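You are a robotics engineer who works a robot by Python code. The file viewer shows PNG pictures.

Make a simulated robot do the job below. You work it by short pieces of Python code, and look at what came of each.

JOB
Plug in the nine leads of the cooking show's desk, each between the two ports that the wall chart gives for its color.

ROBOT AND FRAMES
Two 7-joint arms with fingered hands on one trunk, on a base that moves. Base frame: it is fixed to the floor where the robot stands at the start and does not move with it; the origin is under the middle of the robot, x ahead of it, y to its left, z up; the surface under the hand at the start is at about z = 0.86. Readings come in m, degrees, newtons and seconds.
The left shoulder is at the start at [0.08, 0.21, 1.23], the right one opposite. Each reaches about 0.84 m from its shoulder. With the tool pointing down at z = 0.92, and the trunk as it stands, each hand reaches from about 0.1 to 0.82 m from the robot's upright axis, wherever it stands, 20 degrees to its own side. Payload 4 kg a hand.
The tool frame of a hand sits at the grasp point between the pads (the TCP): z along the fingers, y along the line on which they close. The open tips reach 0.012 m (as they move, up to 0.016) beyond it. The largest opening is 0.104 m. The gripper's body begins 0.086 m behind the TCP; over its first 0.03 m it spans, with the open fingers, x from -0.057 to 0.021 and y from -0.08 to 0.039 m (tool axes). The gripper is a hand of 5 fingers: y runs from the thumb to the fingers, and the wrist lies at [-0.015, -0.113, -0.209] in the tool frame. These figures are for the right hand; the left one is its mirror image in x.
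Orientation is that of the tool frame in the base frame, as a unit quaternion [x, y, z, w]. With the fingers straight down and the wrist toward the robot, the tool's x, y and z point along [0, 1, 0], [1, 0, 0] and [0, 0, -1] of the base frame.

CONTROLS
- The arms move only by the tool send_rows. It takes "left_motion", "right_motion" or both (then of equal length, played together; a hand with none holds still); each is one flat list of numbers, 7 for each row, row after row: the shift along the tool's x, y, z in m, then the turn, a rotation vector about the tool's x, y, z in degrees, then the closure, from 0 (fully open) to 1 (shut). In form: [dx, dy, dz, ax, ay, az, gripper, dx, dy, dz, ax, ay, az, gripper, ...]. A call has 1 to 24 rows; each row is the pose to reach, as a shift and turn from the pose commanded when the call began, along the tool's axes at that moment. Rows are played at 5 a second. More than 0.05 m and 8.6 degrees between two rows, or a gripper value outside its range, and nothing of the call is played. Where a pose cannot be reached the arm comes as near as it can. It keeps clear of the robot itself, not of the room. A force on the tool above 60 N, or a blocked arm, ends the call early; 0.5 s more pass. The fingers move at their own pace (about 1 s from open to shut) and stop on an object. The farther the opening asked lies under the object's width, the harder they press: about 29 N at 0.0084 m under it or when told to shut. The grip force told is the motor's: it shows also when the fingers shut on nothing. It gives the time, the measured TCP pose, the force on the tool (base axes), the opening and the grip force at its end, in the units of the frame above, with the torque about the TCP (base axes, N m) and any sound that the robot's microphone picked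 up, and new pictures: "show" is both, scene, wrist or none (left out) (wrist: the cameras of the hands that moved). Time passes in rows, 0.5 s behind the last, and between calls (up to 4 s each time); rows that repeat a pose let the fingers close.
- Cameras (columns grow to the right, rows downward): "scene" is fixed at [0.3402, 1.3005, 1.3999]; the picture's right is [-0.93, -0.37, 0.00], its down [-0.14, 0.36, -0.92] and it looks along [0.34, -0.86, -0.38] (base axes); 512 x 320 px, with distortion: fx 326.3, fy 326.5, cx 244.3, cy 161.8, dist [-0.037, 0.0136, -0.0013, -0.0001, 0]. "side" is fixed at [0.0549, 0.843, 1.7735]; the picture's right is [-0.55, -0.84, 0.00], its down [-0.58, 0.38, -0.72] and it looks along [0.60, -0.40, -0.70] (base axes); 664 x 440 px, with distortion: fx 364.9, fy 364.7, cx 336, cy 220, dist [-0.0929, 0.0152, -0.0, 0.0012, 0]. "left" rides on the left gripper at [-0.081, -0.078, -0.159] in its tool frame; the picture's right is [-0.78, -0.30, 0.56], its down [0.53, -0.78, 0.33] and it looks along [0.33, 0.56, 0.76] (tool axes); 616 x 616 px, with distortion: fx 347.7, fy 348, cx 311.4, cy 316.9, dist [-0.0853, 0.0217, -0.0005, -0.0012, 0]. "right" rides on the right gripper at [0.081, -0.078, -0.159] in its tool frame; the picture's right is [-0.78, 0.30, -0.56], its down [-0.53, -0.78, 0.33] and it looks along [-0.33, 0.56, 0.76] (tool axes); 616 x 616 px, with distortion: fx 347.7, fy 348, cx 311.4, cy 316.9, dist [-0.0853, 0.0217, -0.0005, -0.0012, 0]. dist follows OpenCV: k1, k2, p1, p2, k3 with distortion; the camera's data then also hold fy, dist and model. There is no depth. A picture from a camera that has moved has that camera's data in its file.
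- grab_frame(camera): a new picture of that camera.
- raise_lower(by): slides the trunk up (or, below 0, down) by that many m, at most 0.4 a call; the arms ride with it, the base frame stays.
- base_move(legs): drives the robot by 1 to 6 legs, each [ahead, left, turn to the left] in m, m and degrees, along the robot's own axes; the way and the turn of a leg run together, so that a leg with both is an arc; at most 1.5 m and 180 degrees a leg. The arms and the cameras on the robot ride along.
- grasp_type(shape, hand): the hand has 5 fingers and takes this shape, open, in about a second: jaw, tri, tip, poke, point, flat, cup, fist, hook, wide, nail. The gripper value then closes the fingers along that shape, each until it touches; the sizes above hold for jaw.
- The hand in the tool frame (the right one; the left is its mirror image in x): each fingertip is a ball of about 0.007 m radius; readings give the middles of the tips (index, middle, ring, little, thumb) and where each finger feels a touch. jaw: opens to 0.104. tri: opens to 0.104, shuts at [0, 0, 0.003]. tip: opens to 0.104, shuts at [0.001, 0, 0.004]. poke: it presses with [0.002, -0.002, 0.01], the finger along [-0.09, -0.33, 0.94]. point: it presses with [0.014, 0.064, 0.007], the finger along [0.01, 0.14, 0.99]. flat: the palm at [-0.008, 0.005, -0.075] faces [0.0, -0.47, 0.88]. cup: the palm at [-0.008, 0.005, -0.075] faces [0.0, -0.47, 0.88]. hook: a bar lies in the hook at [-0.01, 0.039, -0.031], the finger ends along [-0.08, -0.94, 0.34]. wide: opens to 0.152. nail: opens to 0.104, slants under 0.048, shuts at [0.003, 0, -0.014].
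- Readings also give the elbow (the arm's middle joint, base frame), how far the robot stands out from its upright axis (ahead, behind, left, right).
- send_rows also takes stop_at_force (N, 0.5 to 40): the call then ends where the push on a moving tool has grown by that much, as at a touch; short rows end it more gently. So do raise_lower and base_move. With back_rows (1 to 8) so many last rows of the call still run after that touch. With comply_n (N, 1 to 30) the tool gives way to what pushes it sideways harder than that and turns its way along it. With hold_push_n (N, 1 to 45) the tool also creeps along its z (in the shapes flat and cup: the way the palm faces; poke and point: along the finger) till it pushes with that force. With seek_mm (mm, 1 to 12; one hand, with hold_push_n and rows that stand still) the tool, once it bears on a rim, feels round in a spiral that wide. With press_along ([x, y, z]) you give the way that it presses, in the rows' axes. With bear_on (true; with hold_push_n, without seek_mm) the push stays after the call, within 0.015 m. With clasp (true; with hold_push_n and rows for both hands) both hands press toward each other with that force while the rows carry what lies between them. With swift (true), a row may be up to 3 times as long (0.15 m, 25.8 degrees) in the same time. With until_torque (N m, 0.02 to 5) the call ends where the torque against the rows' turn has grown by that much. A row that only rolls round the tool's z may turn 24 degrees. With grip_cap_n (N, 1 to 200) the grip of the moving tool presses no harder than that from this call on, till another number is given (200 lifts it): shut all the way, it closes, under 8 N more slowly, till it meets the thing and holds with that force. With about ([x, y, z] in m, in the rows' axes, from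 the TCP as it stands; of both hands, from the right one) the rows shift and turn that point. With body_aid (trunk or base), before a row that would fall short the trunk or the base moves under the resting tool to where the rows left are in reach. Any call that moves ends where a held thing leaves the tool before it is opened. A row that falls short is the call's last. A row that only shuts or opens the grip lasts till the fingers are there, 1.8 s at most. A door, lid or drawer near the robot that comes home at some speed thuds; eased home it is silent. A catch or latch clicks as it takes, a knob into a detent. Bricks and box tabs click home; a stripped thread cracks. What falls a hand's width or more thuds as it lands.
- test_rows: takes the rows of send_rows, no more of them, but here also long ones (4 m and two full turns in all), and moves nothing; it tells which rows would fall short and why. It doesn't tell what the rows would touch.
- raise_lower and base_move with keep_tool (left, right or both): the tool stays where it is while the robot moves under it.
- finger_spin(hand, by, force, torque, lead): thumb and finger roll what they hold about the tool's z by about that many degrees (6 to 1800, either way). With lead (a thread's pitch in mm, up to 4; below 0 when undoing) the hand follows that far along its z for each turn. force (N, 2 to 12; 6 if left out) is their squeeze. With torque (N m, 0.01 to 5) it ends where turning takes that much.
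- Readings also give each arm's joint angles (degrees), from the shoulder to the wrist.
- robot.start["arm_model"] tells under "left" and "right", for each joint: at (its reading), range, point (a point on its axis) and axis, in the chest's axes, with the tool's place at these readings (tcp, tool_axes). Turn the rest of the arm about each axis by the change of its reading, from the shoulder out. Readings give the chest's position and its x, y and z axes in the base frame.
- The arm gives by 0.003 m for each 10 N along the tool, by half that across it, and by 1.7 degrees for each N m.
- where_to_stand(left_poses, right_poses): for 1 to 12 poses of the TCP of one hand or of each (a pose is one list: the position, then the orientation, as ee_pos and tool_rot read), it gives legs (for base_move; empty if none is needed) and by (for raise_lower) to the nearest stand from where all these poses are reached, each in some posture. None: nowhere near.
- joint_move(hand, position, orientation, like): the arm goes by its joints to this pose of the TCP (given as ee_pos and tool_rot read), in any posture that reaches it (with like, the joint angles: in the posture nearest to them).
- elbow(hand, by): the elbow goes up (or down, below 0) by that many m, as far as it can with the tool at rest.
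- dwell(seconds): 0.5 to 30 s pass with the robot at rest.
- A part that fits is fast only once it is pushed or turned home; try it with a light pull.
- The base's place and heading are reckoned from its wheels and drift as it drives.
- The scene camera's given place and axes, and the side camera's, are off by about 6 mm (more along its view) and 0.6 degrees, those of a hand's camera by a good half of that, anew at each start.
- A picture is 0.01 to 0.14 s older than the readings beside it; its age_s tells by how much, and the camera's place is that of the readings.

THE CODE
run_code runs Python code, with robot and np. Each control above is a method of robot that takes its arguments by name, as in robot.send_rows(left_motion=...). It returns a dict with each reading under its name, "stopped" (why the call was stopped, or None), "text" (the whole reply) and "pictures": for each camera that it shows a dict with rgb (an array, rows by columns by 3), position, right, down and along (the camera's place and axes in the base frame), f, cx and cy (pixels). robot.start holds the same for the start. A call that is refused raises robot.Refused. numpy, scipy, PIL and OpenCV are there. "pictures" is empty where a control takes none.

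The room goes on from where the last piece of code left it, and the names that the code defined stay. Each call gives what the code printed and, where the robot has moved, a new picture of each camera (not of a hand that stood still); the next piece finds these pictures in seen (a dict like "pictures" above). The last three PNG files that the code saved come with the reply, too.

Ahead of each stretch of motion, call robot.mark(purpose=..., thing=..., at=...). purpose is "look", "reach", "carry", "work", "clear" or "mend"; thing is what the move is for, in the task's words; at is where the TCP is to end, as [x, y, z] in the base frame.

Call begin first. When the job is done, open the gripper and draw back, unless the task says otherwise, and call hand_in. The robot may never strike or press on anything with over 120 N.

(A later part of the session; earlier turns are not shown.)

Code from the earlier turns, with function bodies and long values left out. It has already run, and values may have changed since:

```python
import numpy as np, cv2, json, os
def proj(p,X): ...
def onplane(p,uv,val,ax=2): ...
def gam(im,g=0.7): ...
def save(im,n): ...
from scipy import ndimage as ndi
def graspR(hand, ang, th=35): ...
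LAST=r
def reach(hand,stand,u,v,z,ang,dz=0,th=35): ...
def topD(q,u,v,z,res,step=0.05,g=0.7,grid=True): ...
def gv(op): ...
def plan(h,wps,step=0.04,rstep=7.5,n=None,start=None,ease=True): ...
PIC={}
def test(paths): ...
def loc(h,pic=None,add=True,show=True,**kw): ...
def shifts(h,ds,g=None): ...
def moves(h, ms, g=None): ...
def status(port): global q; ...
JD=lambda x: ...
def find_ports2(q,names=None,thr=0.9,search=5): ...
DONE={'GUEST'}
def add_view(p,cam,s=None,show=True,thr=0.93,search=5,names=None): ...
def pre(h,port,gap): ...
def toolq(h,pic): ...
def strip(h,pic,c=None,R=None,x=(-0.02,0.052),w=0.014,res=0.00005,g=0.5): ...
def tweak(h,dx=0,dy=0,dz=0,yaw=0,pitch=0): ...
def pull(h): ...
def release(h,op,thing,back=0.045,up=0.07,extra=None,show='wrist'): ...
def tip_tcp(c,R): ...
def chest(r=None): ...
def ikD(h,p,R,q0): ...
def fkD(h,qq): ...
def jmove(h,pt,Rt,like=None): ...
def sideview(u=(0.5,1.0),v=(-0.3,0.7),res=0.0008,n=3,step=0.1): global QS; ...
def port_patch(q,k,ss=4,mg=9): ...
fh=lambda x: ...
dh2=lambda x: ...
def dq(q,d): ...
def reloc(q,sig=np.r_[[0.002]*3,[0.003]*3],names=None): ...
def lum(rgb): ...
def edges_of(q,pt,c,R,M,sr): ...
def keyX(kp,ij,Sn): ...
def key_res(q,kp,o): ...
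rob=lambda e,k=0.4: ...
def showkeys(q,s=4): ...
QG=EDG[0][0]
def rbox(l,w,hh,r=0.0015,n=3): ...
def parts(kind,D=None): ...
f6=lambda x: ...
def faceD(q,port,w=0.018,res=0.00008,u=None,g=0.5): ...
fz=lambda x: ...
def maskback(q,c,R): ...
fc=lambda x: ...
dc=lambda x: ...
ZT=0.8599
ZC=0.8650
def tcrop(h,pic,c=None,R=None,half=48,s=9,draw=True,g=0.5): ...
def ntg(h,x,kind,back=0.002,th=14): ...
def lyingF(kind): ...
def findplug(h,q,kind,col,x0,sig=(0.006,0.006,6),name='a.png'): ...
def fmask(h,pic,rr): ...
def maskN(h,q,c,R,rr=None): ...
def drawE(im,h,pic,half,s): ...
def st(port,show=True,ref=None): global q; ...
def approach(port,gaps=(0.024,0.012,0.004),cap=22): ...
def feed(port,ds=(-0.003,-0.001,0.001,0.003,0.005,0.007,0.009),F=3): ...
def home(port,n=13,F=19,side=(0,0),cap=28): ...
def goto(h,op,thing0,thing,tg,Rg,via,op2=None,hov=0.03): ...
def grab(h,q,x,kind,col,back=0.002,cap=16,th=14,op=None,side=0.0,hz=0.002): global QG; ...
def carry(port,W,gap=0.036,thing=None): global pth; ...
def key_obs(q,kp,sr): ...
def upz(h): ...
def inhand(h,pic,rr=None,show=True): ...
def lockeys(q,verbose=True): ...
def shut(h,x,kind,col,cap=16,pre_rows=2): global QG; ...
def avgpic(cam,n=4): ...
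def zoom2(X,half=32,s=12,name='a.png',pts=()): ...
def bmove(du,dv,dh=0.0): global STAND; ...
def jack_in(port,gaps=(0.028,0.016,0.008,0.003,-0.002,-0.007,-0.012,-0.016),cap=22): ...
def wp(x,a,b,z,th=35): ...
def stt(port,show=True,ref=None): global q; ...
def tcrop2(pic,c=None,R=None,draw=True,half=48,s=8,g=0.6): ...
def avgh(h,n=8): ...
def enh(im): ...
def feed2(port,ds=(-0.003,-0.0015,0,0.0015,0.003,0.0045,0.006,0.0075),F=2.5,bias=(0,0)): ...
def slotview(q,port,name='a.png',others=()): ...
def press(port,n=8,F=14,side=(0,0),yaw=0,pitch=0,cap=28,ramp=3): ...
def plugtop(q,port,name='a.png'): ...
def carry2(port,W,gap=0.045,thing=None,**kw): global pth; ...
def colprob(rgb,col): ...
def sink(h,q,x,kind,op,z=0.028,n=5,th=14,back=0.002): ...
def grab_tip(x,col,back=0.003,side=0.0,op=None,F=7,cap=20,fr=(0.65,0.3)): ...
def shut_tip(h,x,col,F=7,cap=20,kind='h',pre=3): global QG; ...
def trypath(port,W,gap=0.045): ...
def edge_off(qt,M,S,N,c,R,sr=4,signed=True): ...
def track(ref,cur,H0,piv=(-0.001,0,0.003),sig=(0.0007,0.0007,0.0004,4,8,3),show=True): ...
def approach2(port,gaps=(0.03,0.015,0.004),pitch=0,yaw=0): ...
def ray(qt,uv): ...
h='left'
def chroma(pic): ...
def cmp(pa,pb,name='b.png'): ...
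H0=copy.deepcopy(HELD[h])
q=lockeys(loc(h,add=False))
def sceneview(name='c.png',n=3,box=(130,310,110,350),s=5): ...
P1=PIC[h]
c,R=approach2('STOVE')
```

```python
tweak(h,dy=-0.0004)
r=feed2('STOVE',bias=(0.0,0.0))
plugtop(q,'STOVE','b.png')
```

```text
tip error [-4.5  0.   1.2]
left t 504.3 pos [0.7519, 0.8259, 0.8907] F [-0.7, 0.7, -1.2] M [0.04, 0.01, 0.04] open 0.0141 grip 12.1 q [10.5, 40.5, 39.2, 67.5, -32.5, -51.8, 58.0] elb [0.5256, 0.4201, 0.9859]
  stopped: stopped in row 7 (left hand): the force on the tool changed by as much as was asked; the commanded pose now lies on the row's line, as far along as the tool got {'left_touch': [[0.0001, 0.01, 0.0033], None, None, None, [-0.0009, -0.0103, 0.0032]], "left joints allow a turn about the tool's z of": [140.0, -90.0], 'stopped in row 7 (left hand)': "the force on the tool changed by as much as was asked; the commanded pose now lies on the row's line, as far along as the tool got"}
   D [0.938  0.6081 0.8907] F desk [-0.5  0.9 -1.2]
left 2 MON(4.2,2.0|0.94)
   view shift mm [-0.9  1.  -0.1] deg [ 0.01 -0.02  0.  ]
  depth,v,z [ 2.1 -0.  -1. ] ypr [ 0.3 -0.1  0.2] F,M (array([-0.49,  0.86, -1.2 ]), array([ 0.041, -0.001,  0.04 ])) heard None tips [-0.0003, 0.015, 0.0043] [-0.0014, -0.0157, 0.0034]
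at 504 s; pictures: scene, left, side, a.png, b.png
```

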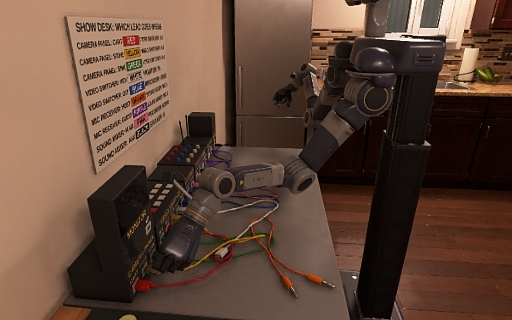

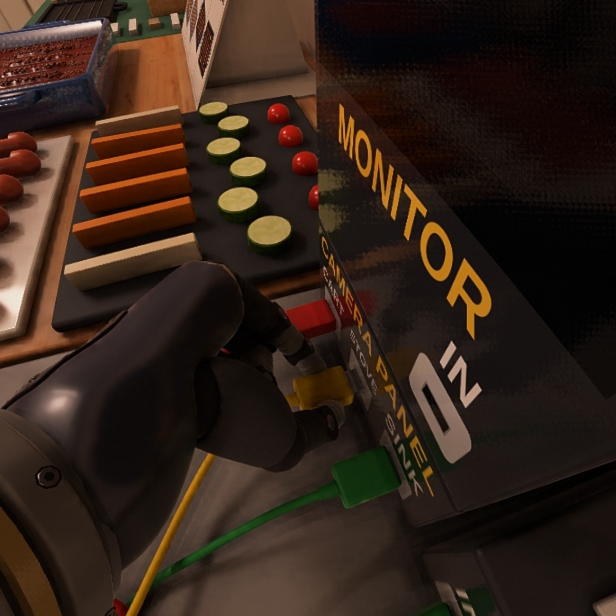

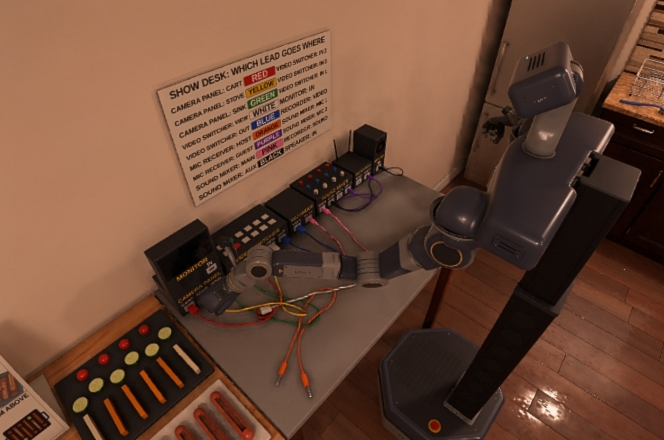

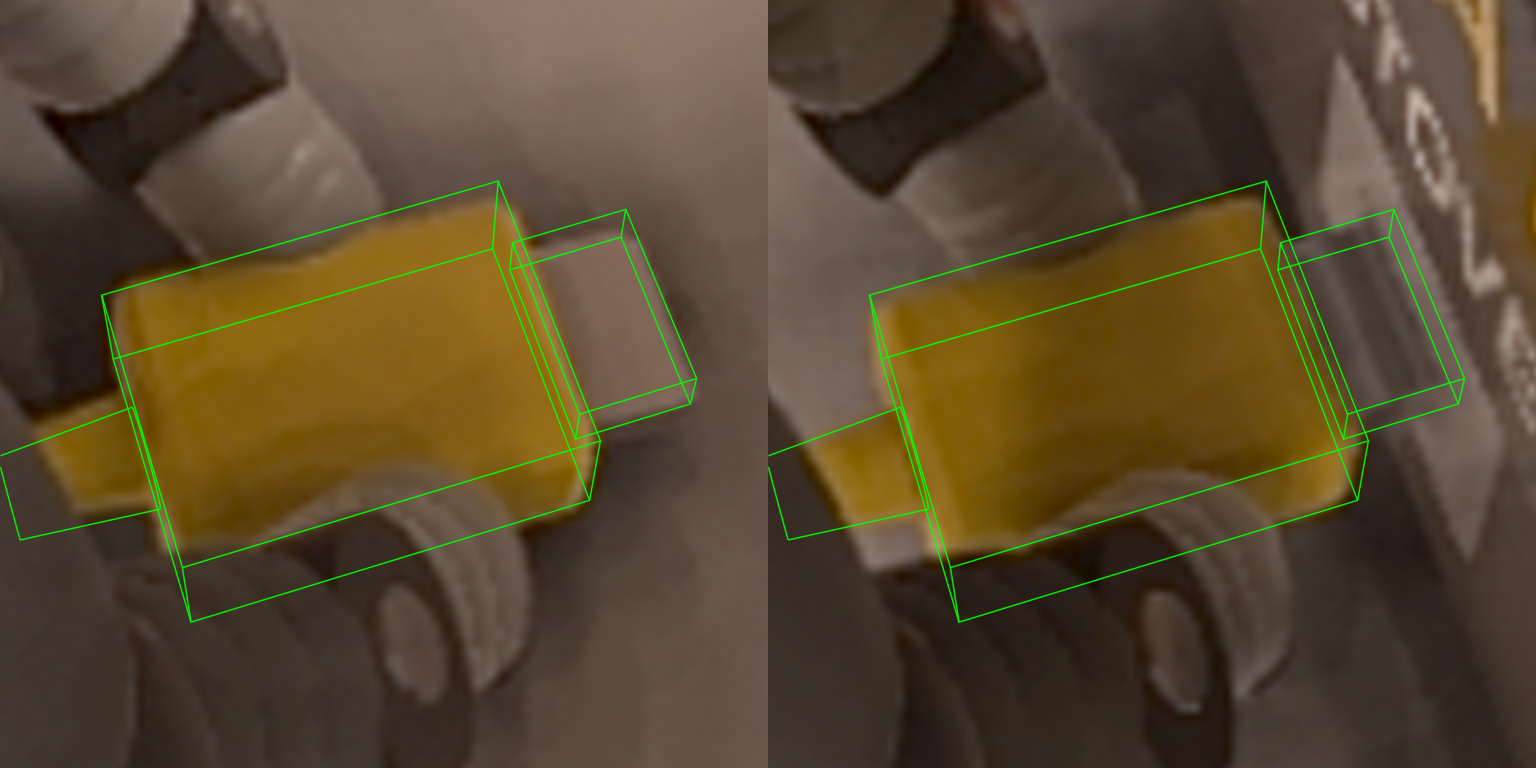

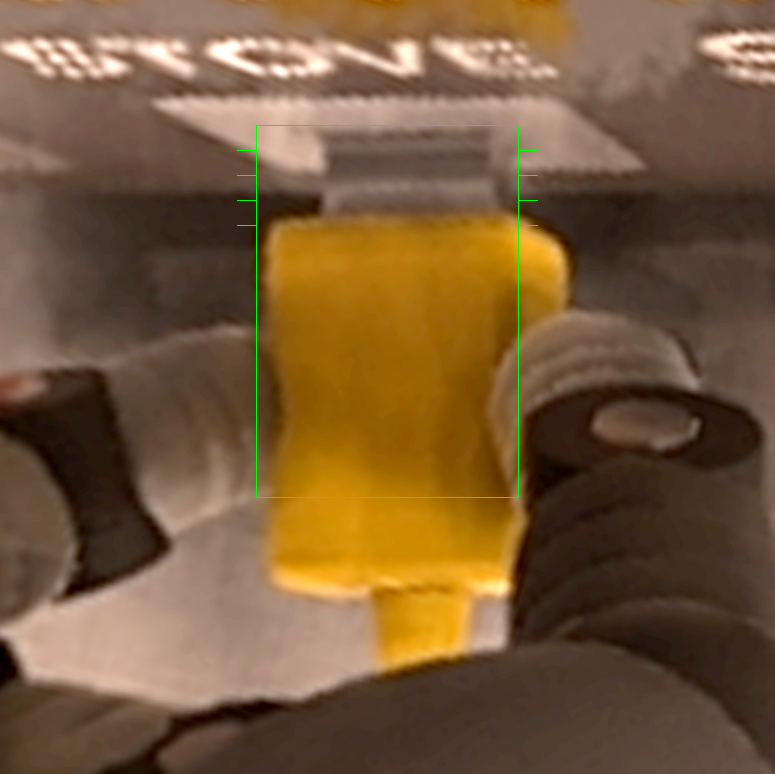

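```python
r=press('STOVE',n=13,F=18,side=(-0.003,-0.0006),yaw=2,ramp=4)
plugtop(q,'STOVE','b.png'); print(r['text'][:600])
```

```text
left t 507.4 pos [0.764, 0.8293, 0.8911] F [-16.4, -3.2, 2.4] M [-0.08, 0.08, 0.15] open 0.0116 grip 27.7 q [10.3, 43.1, 38.7, 63.0, -38.3, -51.1, 63.9] elb [0.5339, 0.4221, 0.9968]
  stopped: None {'left_mean force': [-15.0, -2.93, 1.1], 'left_touch': [[-0.0005, 0.0107, 0.004], None, None, None, [0.0035, -0.01, 0.0019]], 'right_mean force': [-0.07, 0.06, 0.0], "left joints allow a turn about the tool's z of": [140.0, -80.0], 'heard': 'snap'}
   D [0.9506 0.6083 0.8911] F desk [-16.7   1.2   2.4]
left 2 
   view shift mm [0. 0. 0.] deg [0. 0. 0.]
  depth,v,z [15.  -1.4 -0.4] ypr [2.5 0.3 0.4] F,M (array([-15.25,   1.06,   1.1 ]), array([-0.057,  0.098,  0.15 ])) heard snap tips [0.0008, 0.0149, 0.0042] [0.0029, -0.0143, 0.0021]
t: 507.4
left_ee_pos: [0.764, 0.8293, 0.8911]
left_tool_rot: [-0.147, 0.947, 0.049, 0.281]
left_wrist_force: [-16.4, -3.2, 2.4]
left_mean force: [-15.0, -2.93, 1.1]
left_moment: [-0.08, 0.08, 0.15]
left_opening: 0.0116
left_grip_force: 27.7
left_shape: tip
left_fingertips: [[0.0008, 0.0149, 0.0042], [0.0081, -0.0023, -0.0587], [0.0252, -0.0056, -0.0658], [0.0373, -0.0057, -0.0705], [0.0029, -0.0143, 0.0021]]
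left_touch: [[-0.0005, 0.0107, 0.004], -, -, -, [0.0035, -0.01, 0.0019]]
left_joint angles: [10.3, 43.1, 38.7, 63.0, -38.3, -51.1, 63.9]
left_elbow: [0.5339, 0.4221, 0.9968]
right_ee_pos:
at 508 s; pictures: scene, left, side, a.png, b.png
```

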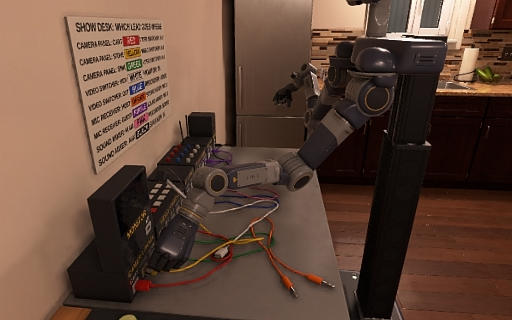

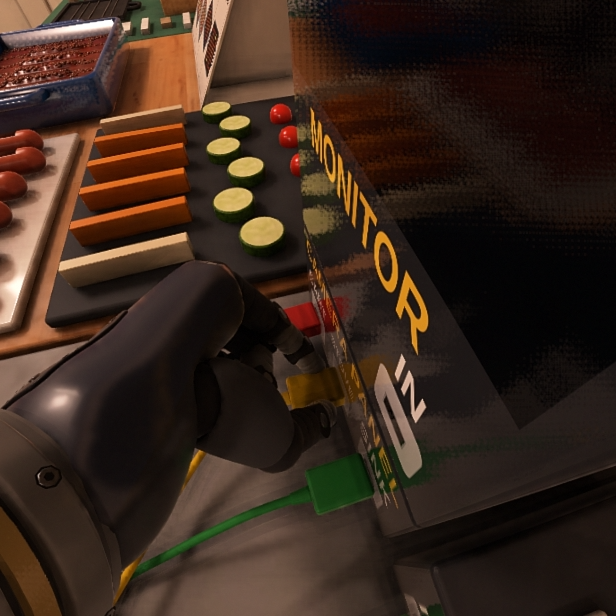

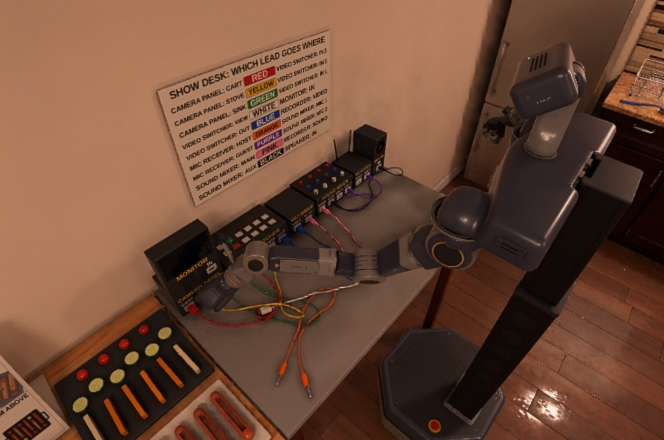

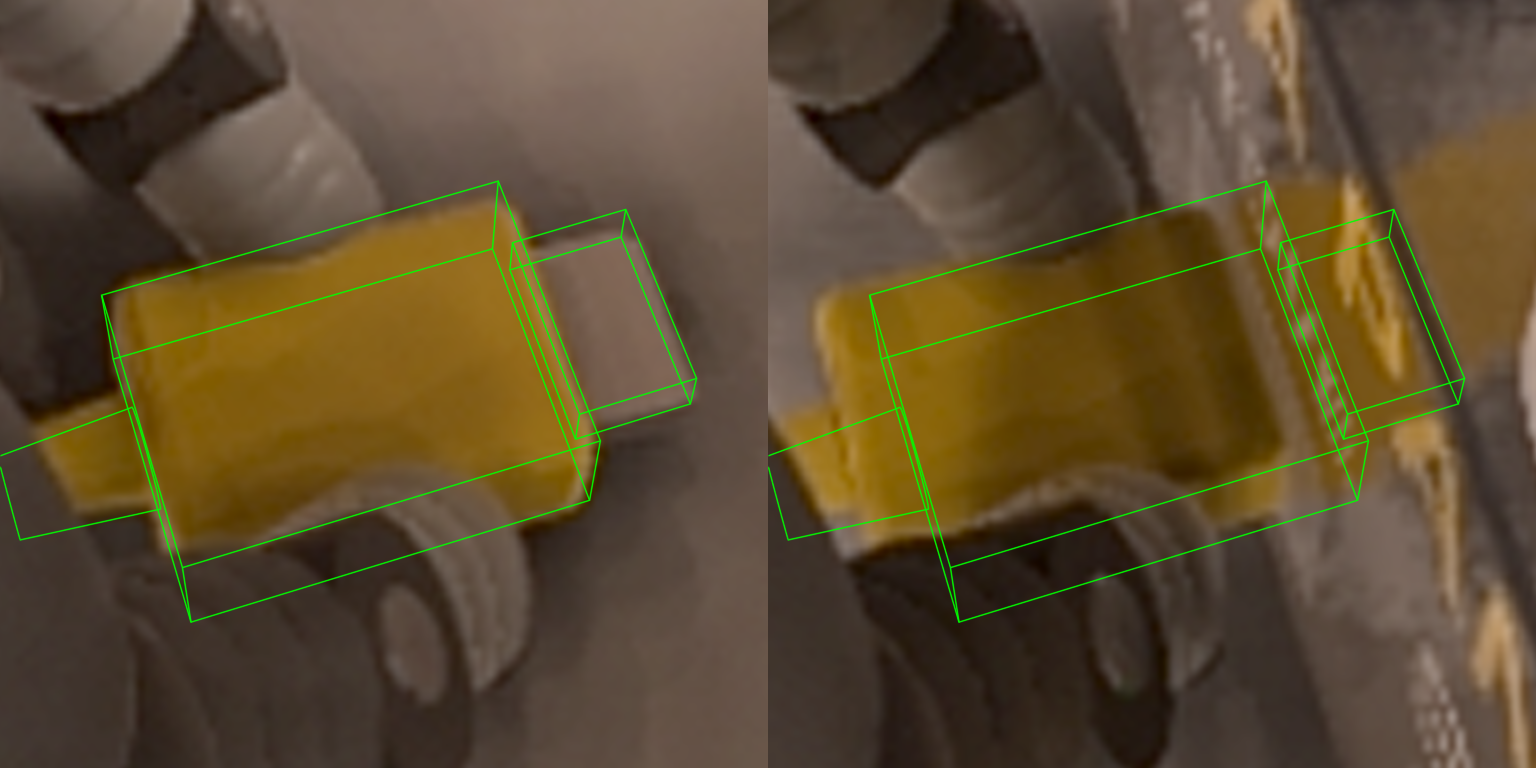

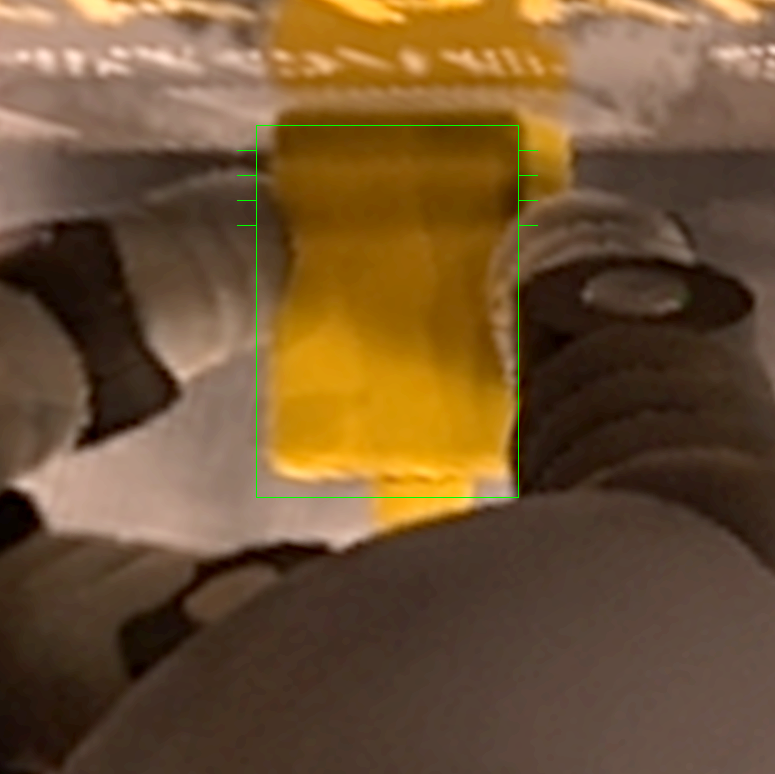

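```python
r=pull(h); DONE.add('STOVE')
save(sideview(u=(0.62,1.0),v=(0.15,0.70),res=0.0004,n=6,step=0.05),'a.png')
zoom2([0.805,0.50,ZC],half=40,s=10,name='b.png')
```

```text
left t 508.9 pos [0.7604, 0.8262, 0.8896] F [4.2, 5.2, -0.9] M [0.05, 0.01, 0.01] open 0.0114 grip 27.8 q [9.8, 41.2, 38.9, 66.0, -35.8, -51.1, 62.2] elb [0.5279, 0.4199, 0.9905]
  stopped: None {'left_mean force': [-0.89, 3.51, 0.26], 'left_touch': [[-0.0006, 0.0111, 0.0046], None, None, None, [0.0013, -0.0107, 0.0021]], 'right_mean force': [-0.03, -0.1, -0.23], "left joints allow a turn about the tool's z of": [150.0, -90.0]}
   D [0.9463 0.6062 0.8896] F desk [ 5.4  3.9 -0.9]
pull [ 5.4   3.93 -0.9 ] moved mm -4.3
at 509 s; pictures: scene, left, side, a.png, b.png
```

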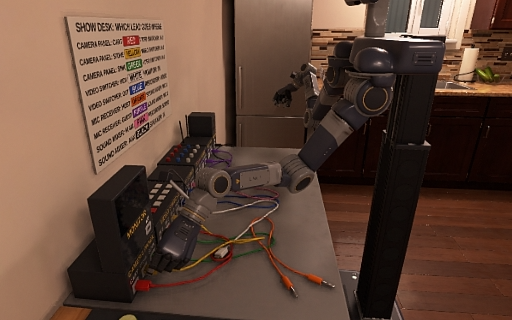

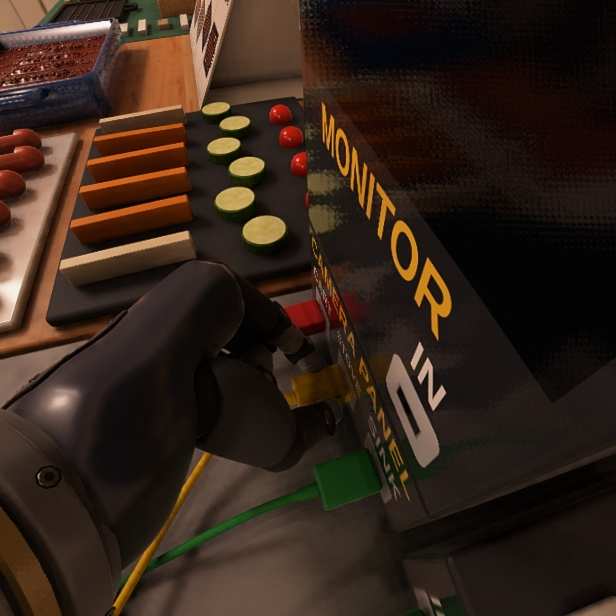

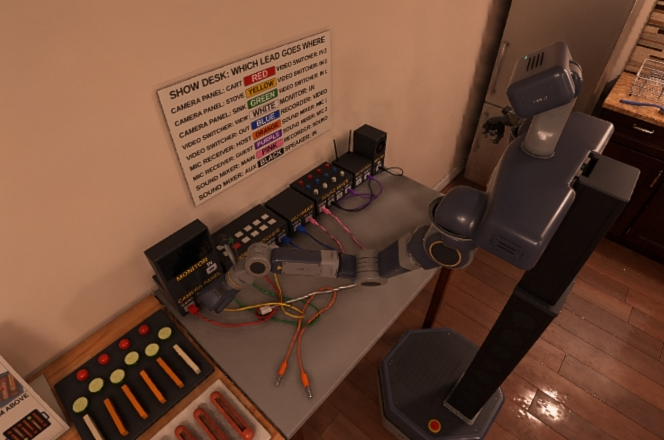

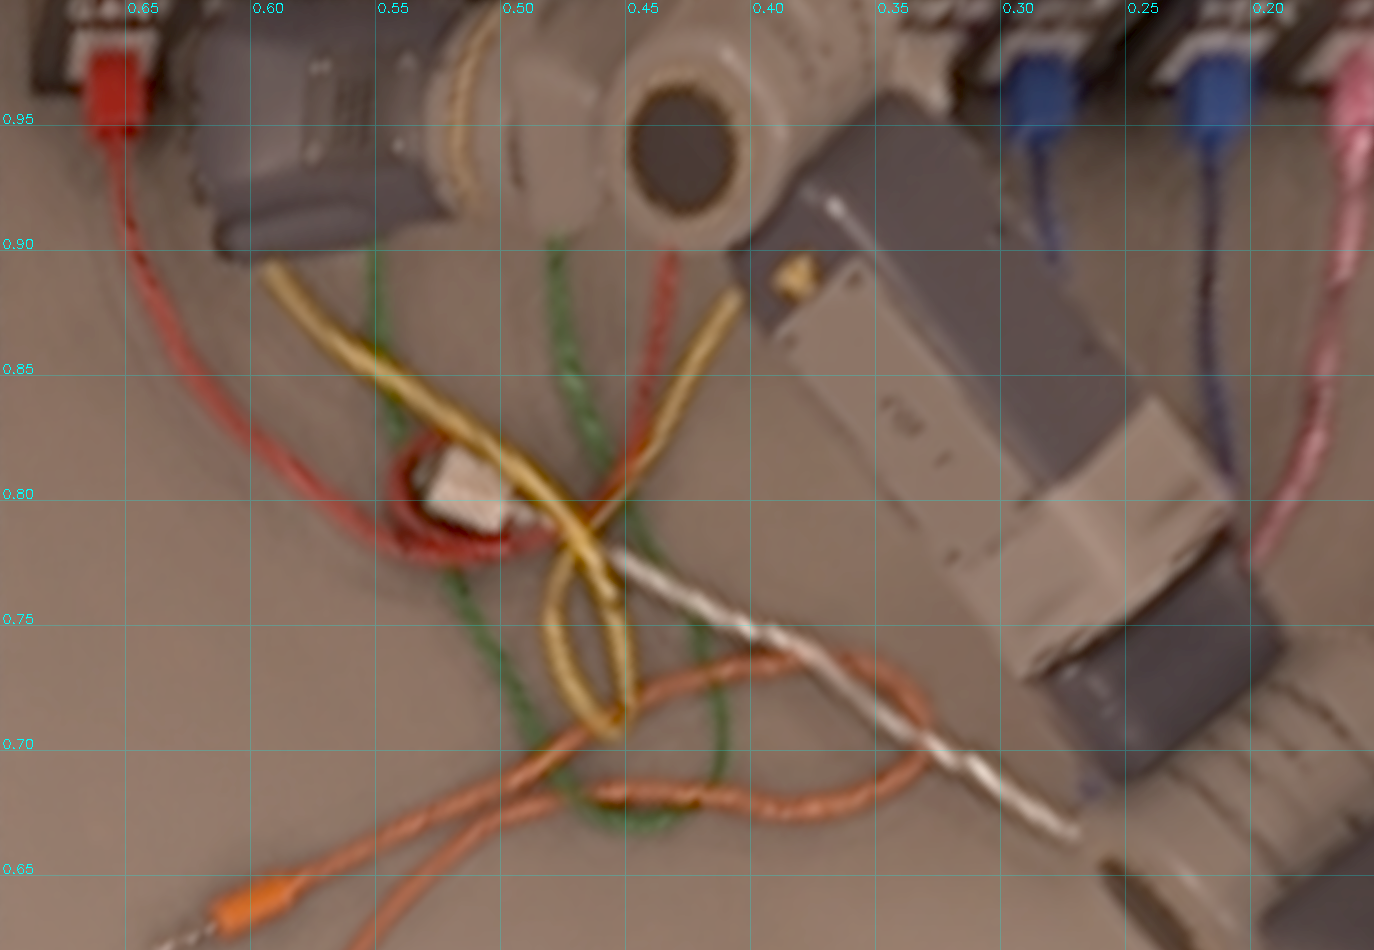

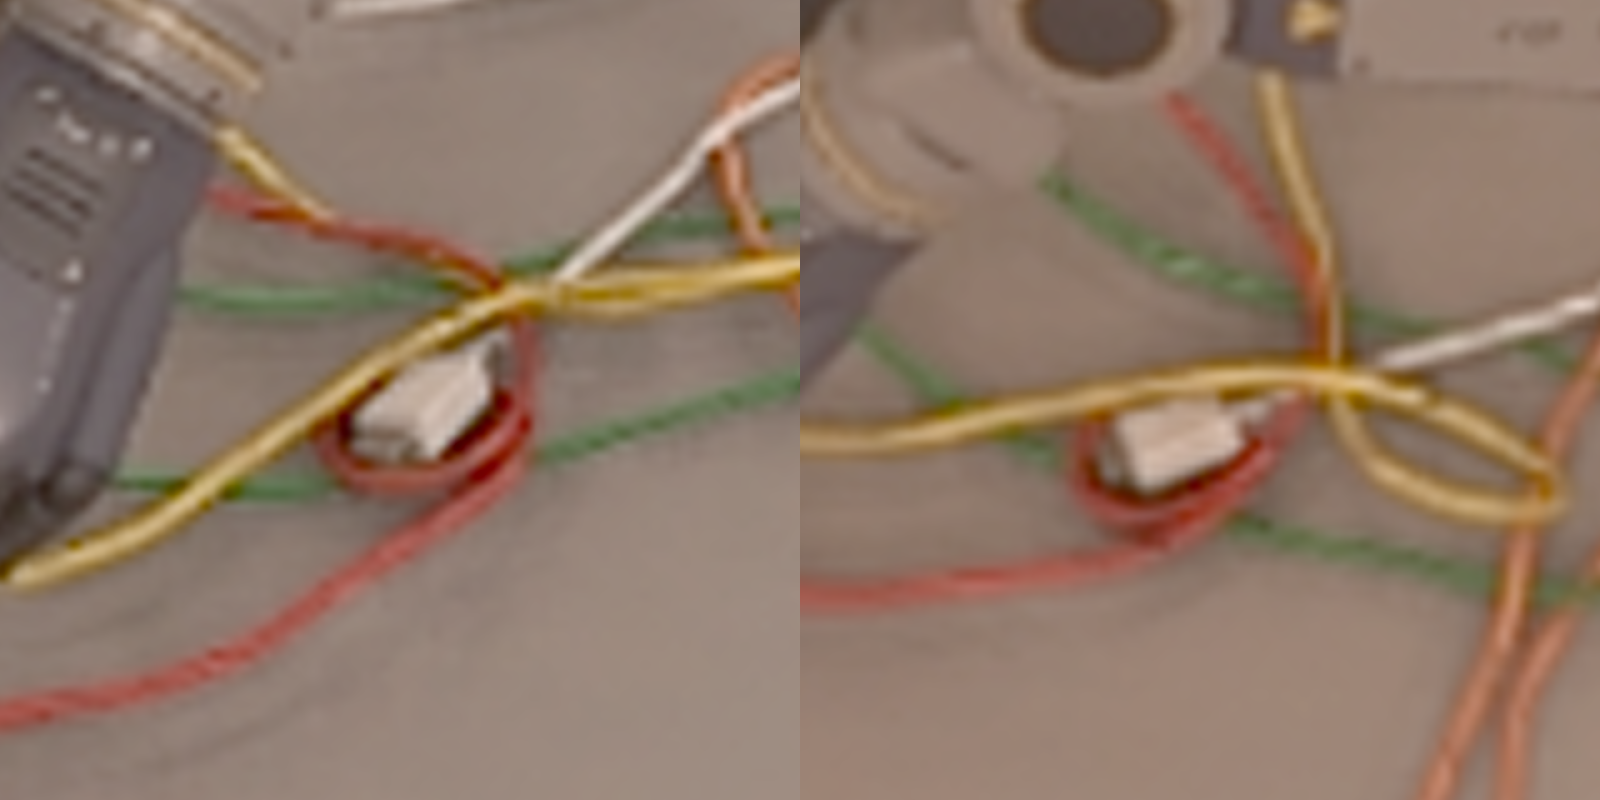

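```python
A=avgpic('scene'); B=avgpic('side')
def o0(q,X,half): c=proj(q,np.array(X,float)); return np.array([int(c[0])-half,int(c[1])-half])
oa,ob=o0(A,[0.805,0.50,ZC],40),o0(B,[0.805,0.50,ZC],40)
def pa(x,y): return oa+(np.array([x,y])-4.5)/10
def pb(x,y): return ob+(np.array([x-800,y])-4.5)/10
def curve3(Pb,Pa):
    Pa=np.array([pa(*p) for p in Pa]); t=np.linspace(0,len(Pa)-1,400); Ca=np.c_[np.interp(t,np.arange(len(Pa)),Pa[:,0]),np.interp(t,np.arange(len(Pa)),Pa[:,1])]
    out=[]
    for p in Pb:
        zs=np.linspace(0.86,0.95,181); X=np.array([onplane(B,pb(*p),z) for z in zs]); uv=proj(A,X)
        d=np.linalg.norm(uv[:,None]-Ca[None],axis=2).min(1); i=d.argmin(); out.append(X[i]); print(p,X[i].round(4),'h mm',round((X[i][2]-ZT)*1e3),'res',d[i].round(2))
    return np.array(out)
print('yellow STOVE leg'); YL=curve3([(810,440),(900,432),(1000,410),(1100,392),(1200,376),(1280,372),(1350,384),(1430,406),(1500,442)],[(10,578),(100,548),(170,515),(250,452),(330,402),(400,356),(470,314),(520,292),(600,282),(700,274),(800,264)])
```

```text
yellow STOVE leg
(810, 440) [0.868  0.5893 0.886 ] h mm 26 res 0.07
(900, 432) [0.856  0.5683 0.8785] h mm 19 res 0.02
(1000, 410) [0.8405 0.5444 0.8785] h mm 19 res 0.0
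(1100, 392) [0.8232 0.5214 0.8795] h mm 20 res 0.01
(1200, 376) [0.8041 0.4996 0.8825] h mm 23 res 0.02
(1280, 372) [0.7852 0.4852 0.8875] h mm 28 res 0.03
(1350, 384) [0.7682 0.474  0.886 ] h mm 26 res 0.08
(1430, 406) [0.7483 0.4621 0.8815] h mm 22 res 0.05
(1500, 442) [0.7243 0.4578 0.883 ] h mm 23 res 0.07
at 509 s; pictures: none, as the robot has not moved
```

```python
def ridge(q,X0,X1,score,n=12,w=5):
    # centre line of a cable between two rough 3D points, in pixels
    S=score(q['rgb'].astype(np.float32)); a,b=proj(q,np.array(X0,float)),proj(q,np.array(X1,float)); t=(b-a)/np.linalg.norm(b-a); N=np.array([-t[1],t[0]]); ts=np.arange(-w,w+.01,0.2); out=[]
    for s in np.linspace(0,1,n):
        p=a+s*(b-a); v=np.mean([ndi.map_coordinates(S,[(p[1]+k*t[1])+ts*N[1],(p[0]+k*t[0])+ts*N[0]],order=3) for k in (-1,0,1)],0); v=np.clip(v-0.5*(v.max()+np.median(v)),0,None); out.append(p+N*(v@ts/v.sum()))
    return np.array(out)
wh=lambda x:x[...,2]
Pb=ridge(B,[0.775,0.45,0.868],[0.672,0.278,0.865],wh,n=16); Pa=ridge(A,[0.775,0.45,0.868],[0.665,0.265,0.865],wh,n=30)
t=np.linspace(0,len(Pa)-1,600); Ca=np.c_[np.interp(t,np.arange(len(Pa)),Pa[:,0]),np.interp(t,np.arange(len(Pa)),Pa[:,1])]
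for p in Pb:
    zs=np.linspace(0.855,0.90,181); X=np.array([onplane(B,p,z) for z in zs]); d=np.linalg.norm(proj(A,X)[:,None]-Ca[None],axis=2).min(1); i=d.argmin(); print(X[i].round(4),'h',round((X[i][2]-ZT)*1e3,1),d[i].round(2))
for (u,v) in [(0.757,0.415),(0.735,0.28),(0.775,0.385),(0.68,0.297),(0.62,0.18)]:
    print(u,v,[(a,reach('left',(0.349,0.047,0),u,v,0.872,a)) for a in (45,62,75,90,-105,-118)])
print(robot.start['arm_model']['left'])
```

```text
[0.7662 0.4562 0.8815] h 21.6 0.01
[0.7578 0.4466 0.8848] h 24.9 0.01
[0.75   0.4367 0.8875] h 27.6 0.01
[0.7431 0.4262 0.8888] h 28.9 0.11
[0.7322 0.4192 0.9   ] h 40.1 0.16
[0.7347 0.4009 0.8875] h 27.6 0.01
[0.7311 0.3872 0.883 ] h 23.1 0.01
[0.724  0.376  0.8815] h 21.6 0.02
[0.7145 0.3668 0.8822] h 22.3 0.02
[0.7035 0.3594 0.8878] h 27.8 0.02
[0.6936 0.3513 0.8928] h 32.9 0.01
[0.6882 0.3388 0.8912] h 31.3 0.01
[0.6882 0.3201 0.8802] h 20.4 0.02
[0.6775 0.3123 0.8843] h 24.4 0.02
[0.6683 0.3033 0.8875] h 27.6 0.01
[0.6651 0.2866 0.8782] h 18.3 0.58
0.757 0.415 [(45, 15), (62, 25), (75, 22), (90, 7), (-105, 15), (-118, 16)]
0.735 0.28 [(45, 19), (62, 20), (75, 11), (90, 7), (-105, 14), (-118, 11)]
0.775 0.385 [(45, 18), (62, 24), (75, 20), (90, 6), (-105, 17), (-118, 17)]
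0.68 0.297 [(45, 14), (62, 23), (75, 16), (90, 11), (-105, 6), (-118, 0)]
0.62 0.18 [(45, 15), (62, 14), (75, 14), (90, 14), (-105, 22), (-118, 27)]
{'at': [-74.99, -66.49, 143.57, 123.17, 90.85, -110.0, 5.94], 'range': [[-107.0, 107.0], [-66.0, 124.0], [-147.0, 147.0], [2.0, 147.0], [-164.0, 164.0], [-115.0, 115.0], [-172.0, 172.0]], 'point': [[0.0775, 0.2079, 0.0706], [0.0776, 0.208, 0.0006], [0.0563, 0.2878, -0.0352], [-0.0032, 0.4647, -0.1336], [0.0472, 0.4354, -0.0547], [0.1571, 0.4155, 0.116], [0.1993, 0.4155, 0.0602]], 'axis': [[-0.0019, -0.0016, 1.0], [-0.9659, -0.259, -0.0023], [0.2367, -0.8864, 0.3979], [0.8395, -0.0196, -0.5429], [-0.5388, 0.0977, -0.8367], [-0.0818, -0.9946, -0.0634], [-0.6036, -0.0012, 0.7973]], 'slides': [False, False, False, False, False, False, False], 'tcp': [0.271, 0.4007, -0.093], 'tool_axes': [[-0.0007, 1.0, 0.001], [1.0, 0.0007, 0.0022], [0.0022, 0.001, -1.0]]}
at 509 s; pictures: none, as the robot has not moved
```

```python
Rg=graspR(h,60,35); tg=tip_tcp([0.742,0.403,ZT+0.024],Rg)
via=[([0.895,0.585,0.955],graspR(h,5,35)),([0.815,0.49,0.96],graspR(h,32,35))]
pth=plan(h,[(np.array(a,float),b,gv(0.024)) for a,b in via]+[(tg+[0,0,0.045],Rg,gv(0.024)),(tg,Rg,gv(0.024))])
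r=test({h:pth})
if 'every row' in r['text']:
    q=goto(h,0.027,'yellow lead','white lead',tg,Rg,via,op2=0.024,hov=0.045)
    avgh(h,4); q=lockeys(loc(h,add=False))
    im=gam(q['rgb'],0.6); save(cv2.resize(im[230:530,230:600],None,fx=4,fy=4,interpolation=cv2.INTER_CUBIC),'a.png')
    zoom2([0.77,0.45,ZC+0.01],half=44,s=9,name='b.png')
```

```text
every row is in reach
left fingertips at the last pose, as now bent (base frame): [[0.6, 0.58, 0.886], [0.606, 0.533, 0.933], [0.604, 0.515, 0.929], [0.602, 0.502, 0.927], [0.628, 0.57, 0.888]]
left t 512.3 pos [0.751, 0.8231, 0.9137] F [0.6, 0.3, -0.7] M [0.0, 0.03, 0.01] open 0.027 grip 0.0 q [9.4, 41.7, 38.9, 70.6, -34.2, -55.7, 59.2] elb [0.5313, 0.4175, 0.9881]
  stopped: None {"left joints allow a turn about the tool's z of": [160.0, -90.0]}
   D [0.9364 0.6057 0.9137] err mm [-1.9 -0.6  0.1] deg [-0.4  0.3  0.1] rows 4
left t 514.8 pos [0.6138, 0.5751, 0.9324] F [0.5, 0.5, 0.0] M [0.0, 0.0, 0.0] open 0.0242 grip 0.0 q [-41.3, 28.3, 49.8, 97.5, -77.2, -112.2, 125.0] elb [0.4623, 0.2792, 0.9584]
  stopped: None {"left joints allow a turn about the tool's z of": [270.0, -190.0]}
   D [0.7396 0.4017 0.9324] err mm [-0.7  0.2  0.5] deg [-0.   0.3  0.2] rows 10
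left 2 
   view shift mm [0. 0. 0.] deg [0. 0. 0.]
left 2 
   view shift mm [0. 0. 0.] deg [0. 0. 0.]
at 515 s; pictures: scene, left, side, a.png, b.png
```

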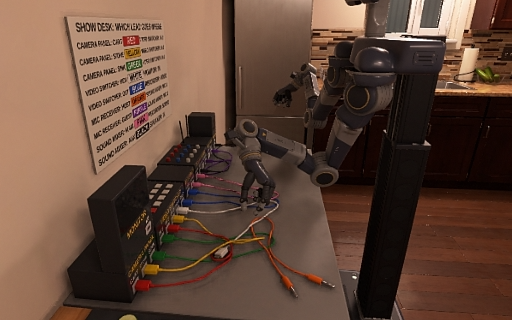

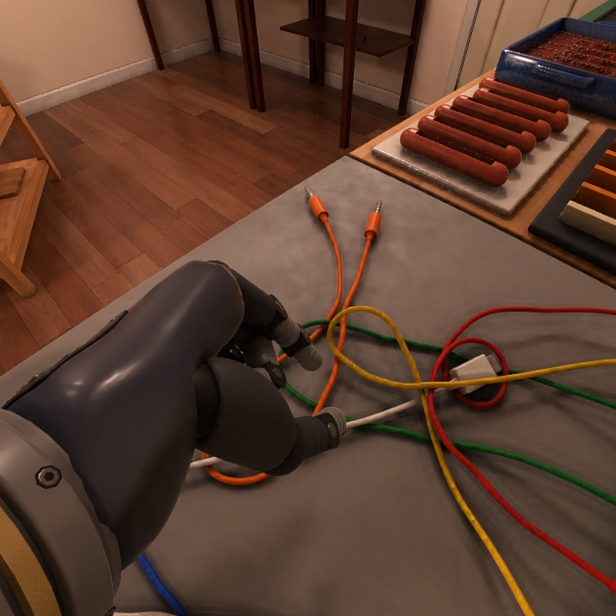

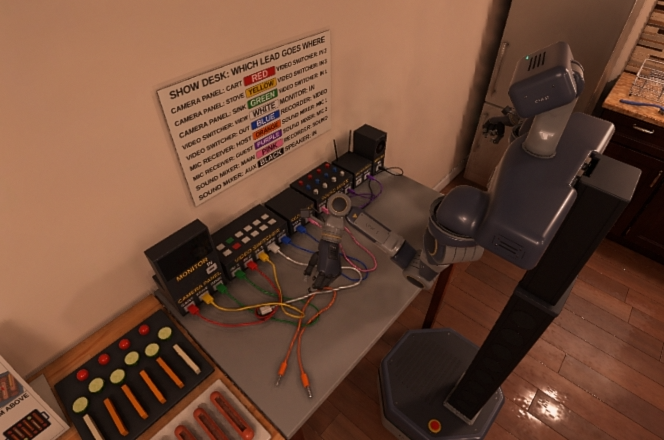

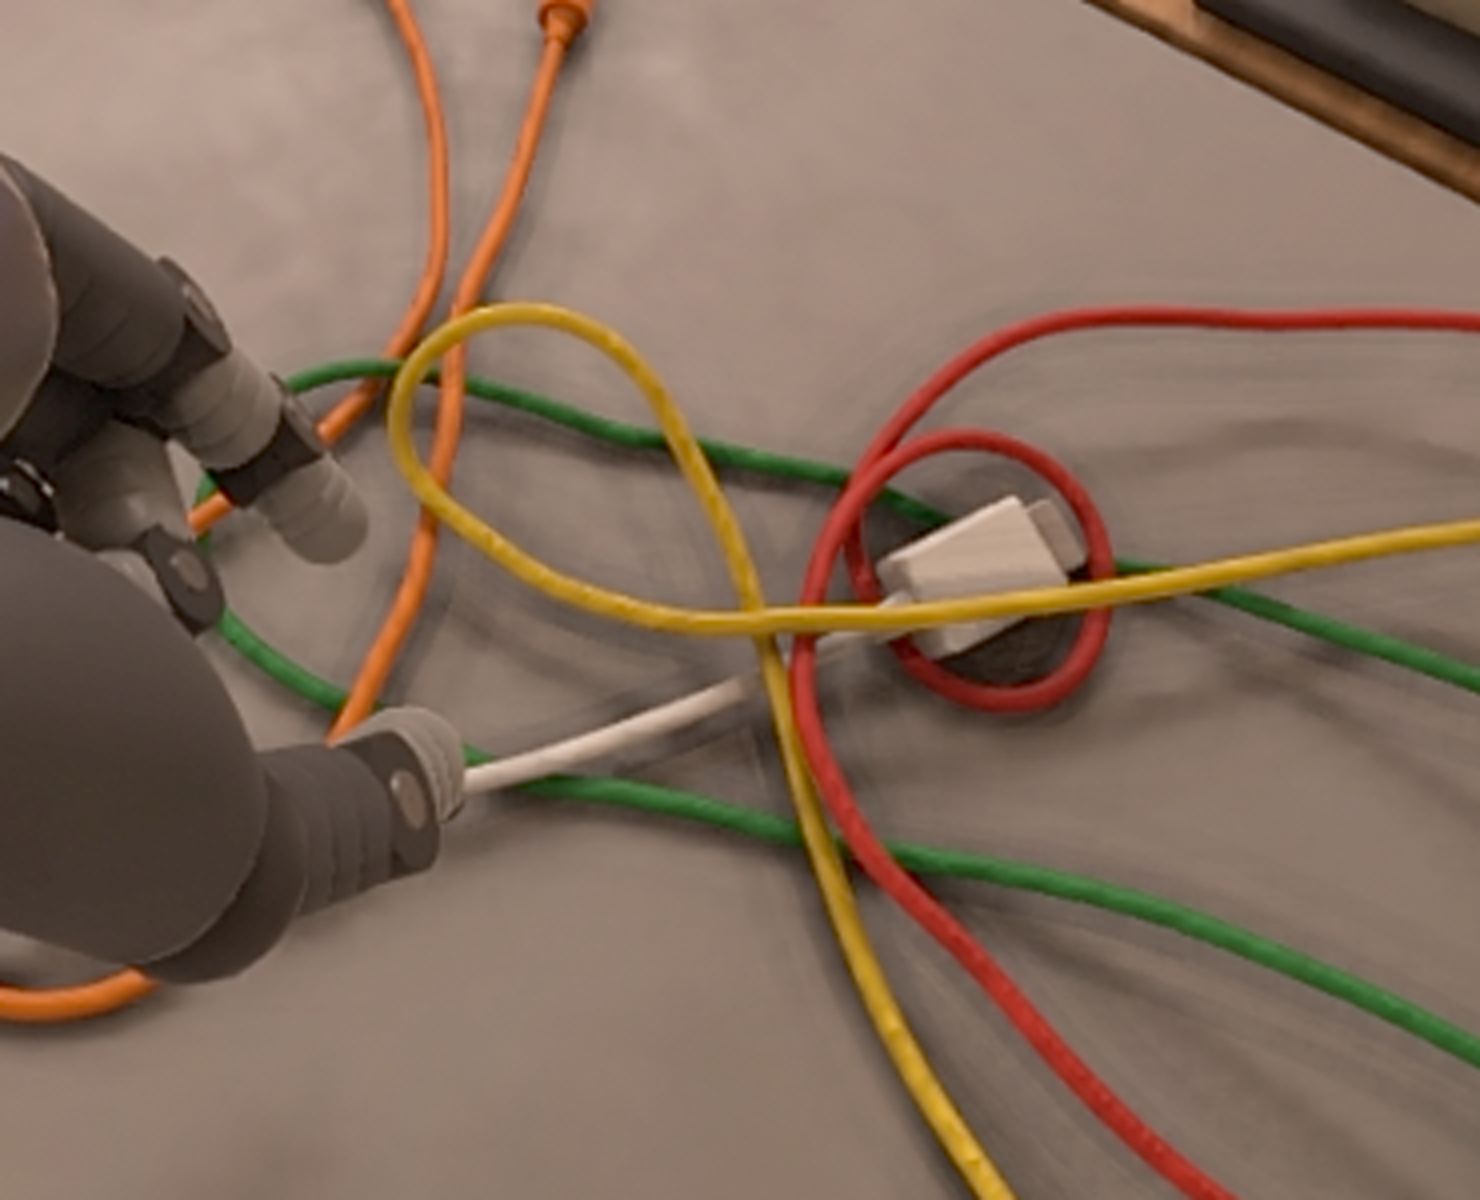

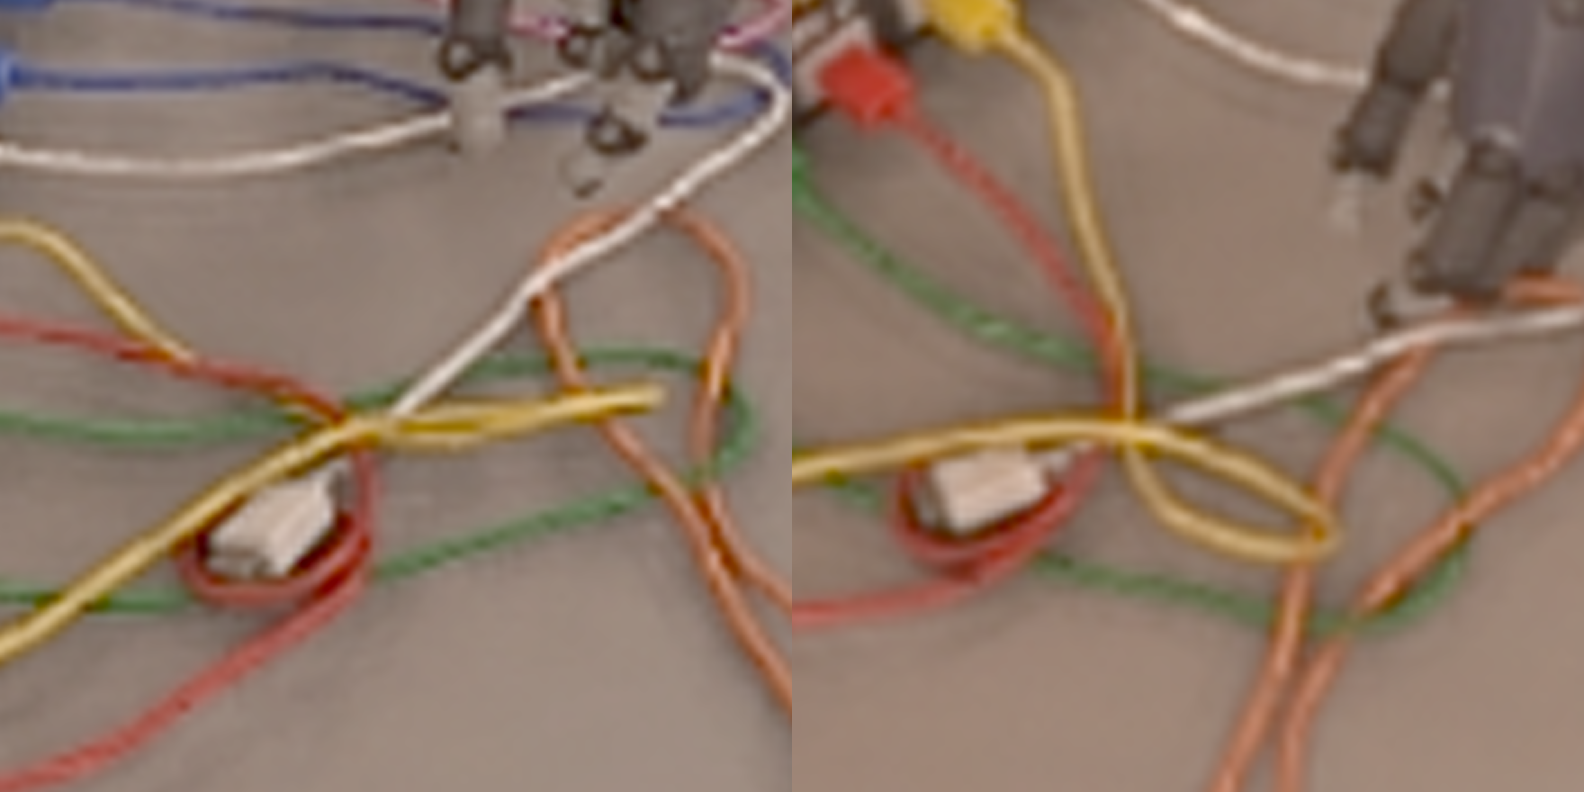

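```python
A=avgpic('scene'); B=avgpic('side')
def hp(x,y): return np.array([230,230])+(np.array([x,y])-1.5)/4
Pb=ridge(B,[0.775,0.45,0.868],[0.672,0.278,0.865],wh,n=24); Pa=ridge(A,[0.775,0.45,0.868],[0.665,0.265,0.865],wh,n=24)
def dens(P): t=np.linspace(0,len(P)-1,800); return np.c_[np.interp(t,np.arange(len(P)),P[:,0]),np.interp(t,np.arange(len(P)),P[:,1])]
Ca,Cb=dens(Pa),dens(Pb)
for p in [hp(735,688),hp(650,721),hp(560,756),hp(475,778),np.array([218,460.]),np.array([195,465.])]:
    zs=np.linspace(0.855,0.90,181); X=np.array([onplane(q,p,z) for z in zs]); s=''
    for Q_,C_ in ((A,Ca),(B,Cb)):
        d=np.linalg.norm(proj(Q_,X)[:,None]-C_[None],axis=2).min(1); i=d.argmin(); s+='  %s h %.1f res %.2f'%(X[i].round(4),(X[i][2]-ZT)*1e3,d[i])
    print(s)
save(topD(q,(0.66,0.88),(0.27,0.57),ZT+0.010,0.00025,step=0.02),'a.png')
save(cv2.resize(gam(q['rgb'],0.6)[400:520,150:300],None,fx=7,fy=7,interpolation=cv2.INTER_CUBIC),'b.png')
```

```text
[0.7817 0.457  0.8778] h 17.9 res 1.67  [0.7815 0.4588 0.874 ] h 14.1 res 4.18
  [0.7734 0.4453 0.8698] h 9.9 res 0.05  [0.7731 0.447  0.8658] h 5.9 res 0.03
  [0.7651 0.43   0.8675] h 7.6 res 0.03  [0.7647 0.4312 0.8642] h 4.3 res 0.03
  [0.7566 0.4163 0.8685] h 8.6 res 0.03  [0.7561 0.4172 0.8658] h 5.9 res 0.04
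  [0.7087 0.3373 0.8695] h 9.6 res 0.02  [0.7072 0.3372 0.8652] h 5.3 res 0.01
  [0.7003 0.3244 0.8702] h 10.3 res 0.03  [0.6989 0.3242 0.8665] h 6.6 res 0.02
at 515 s; pictures: a.png, b.png
```

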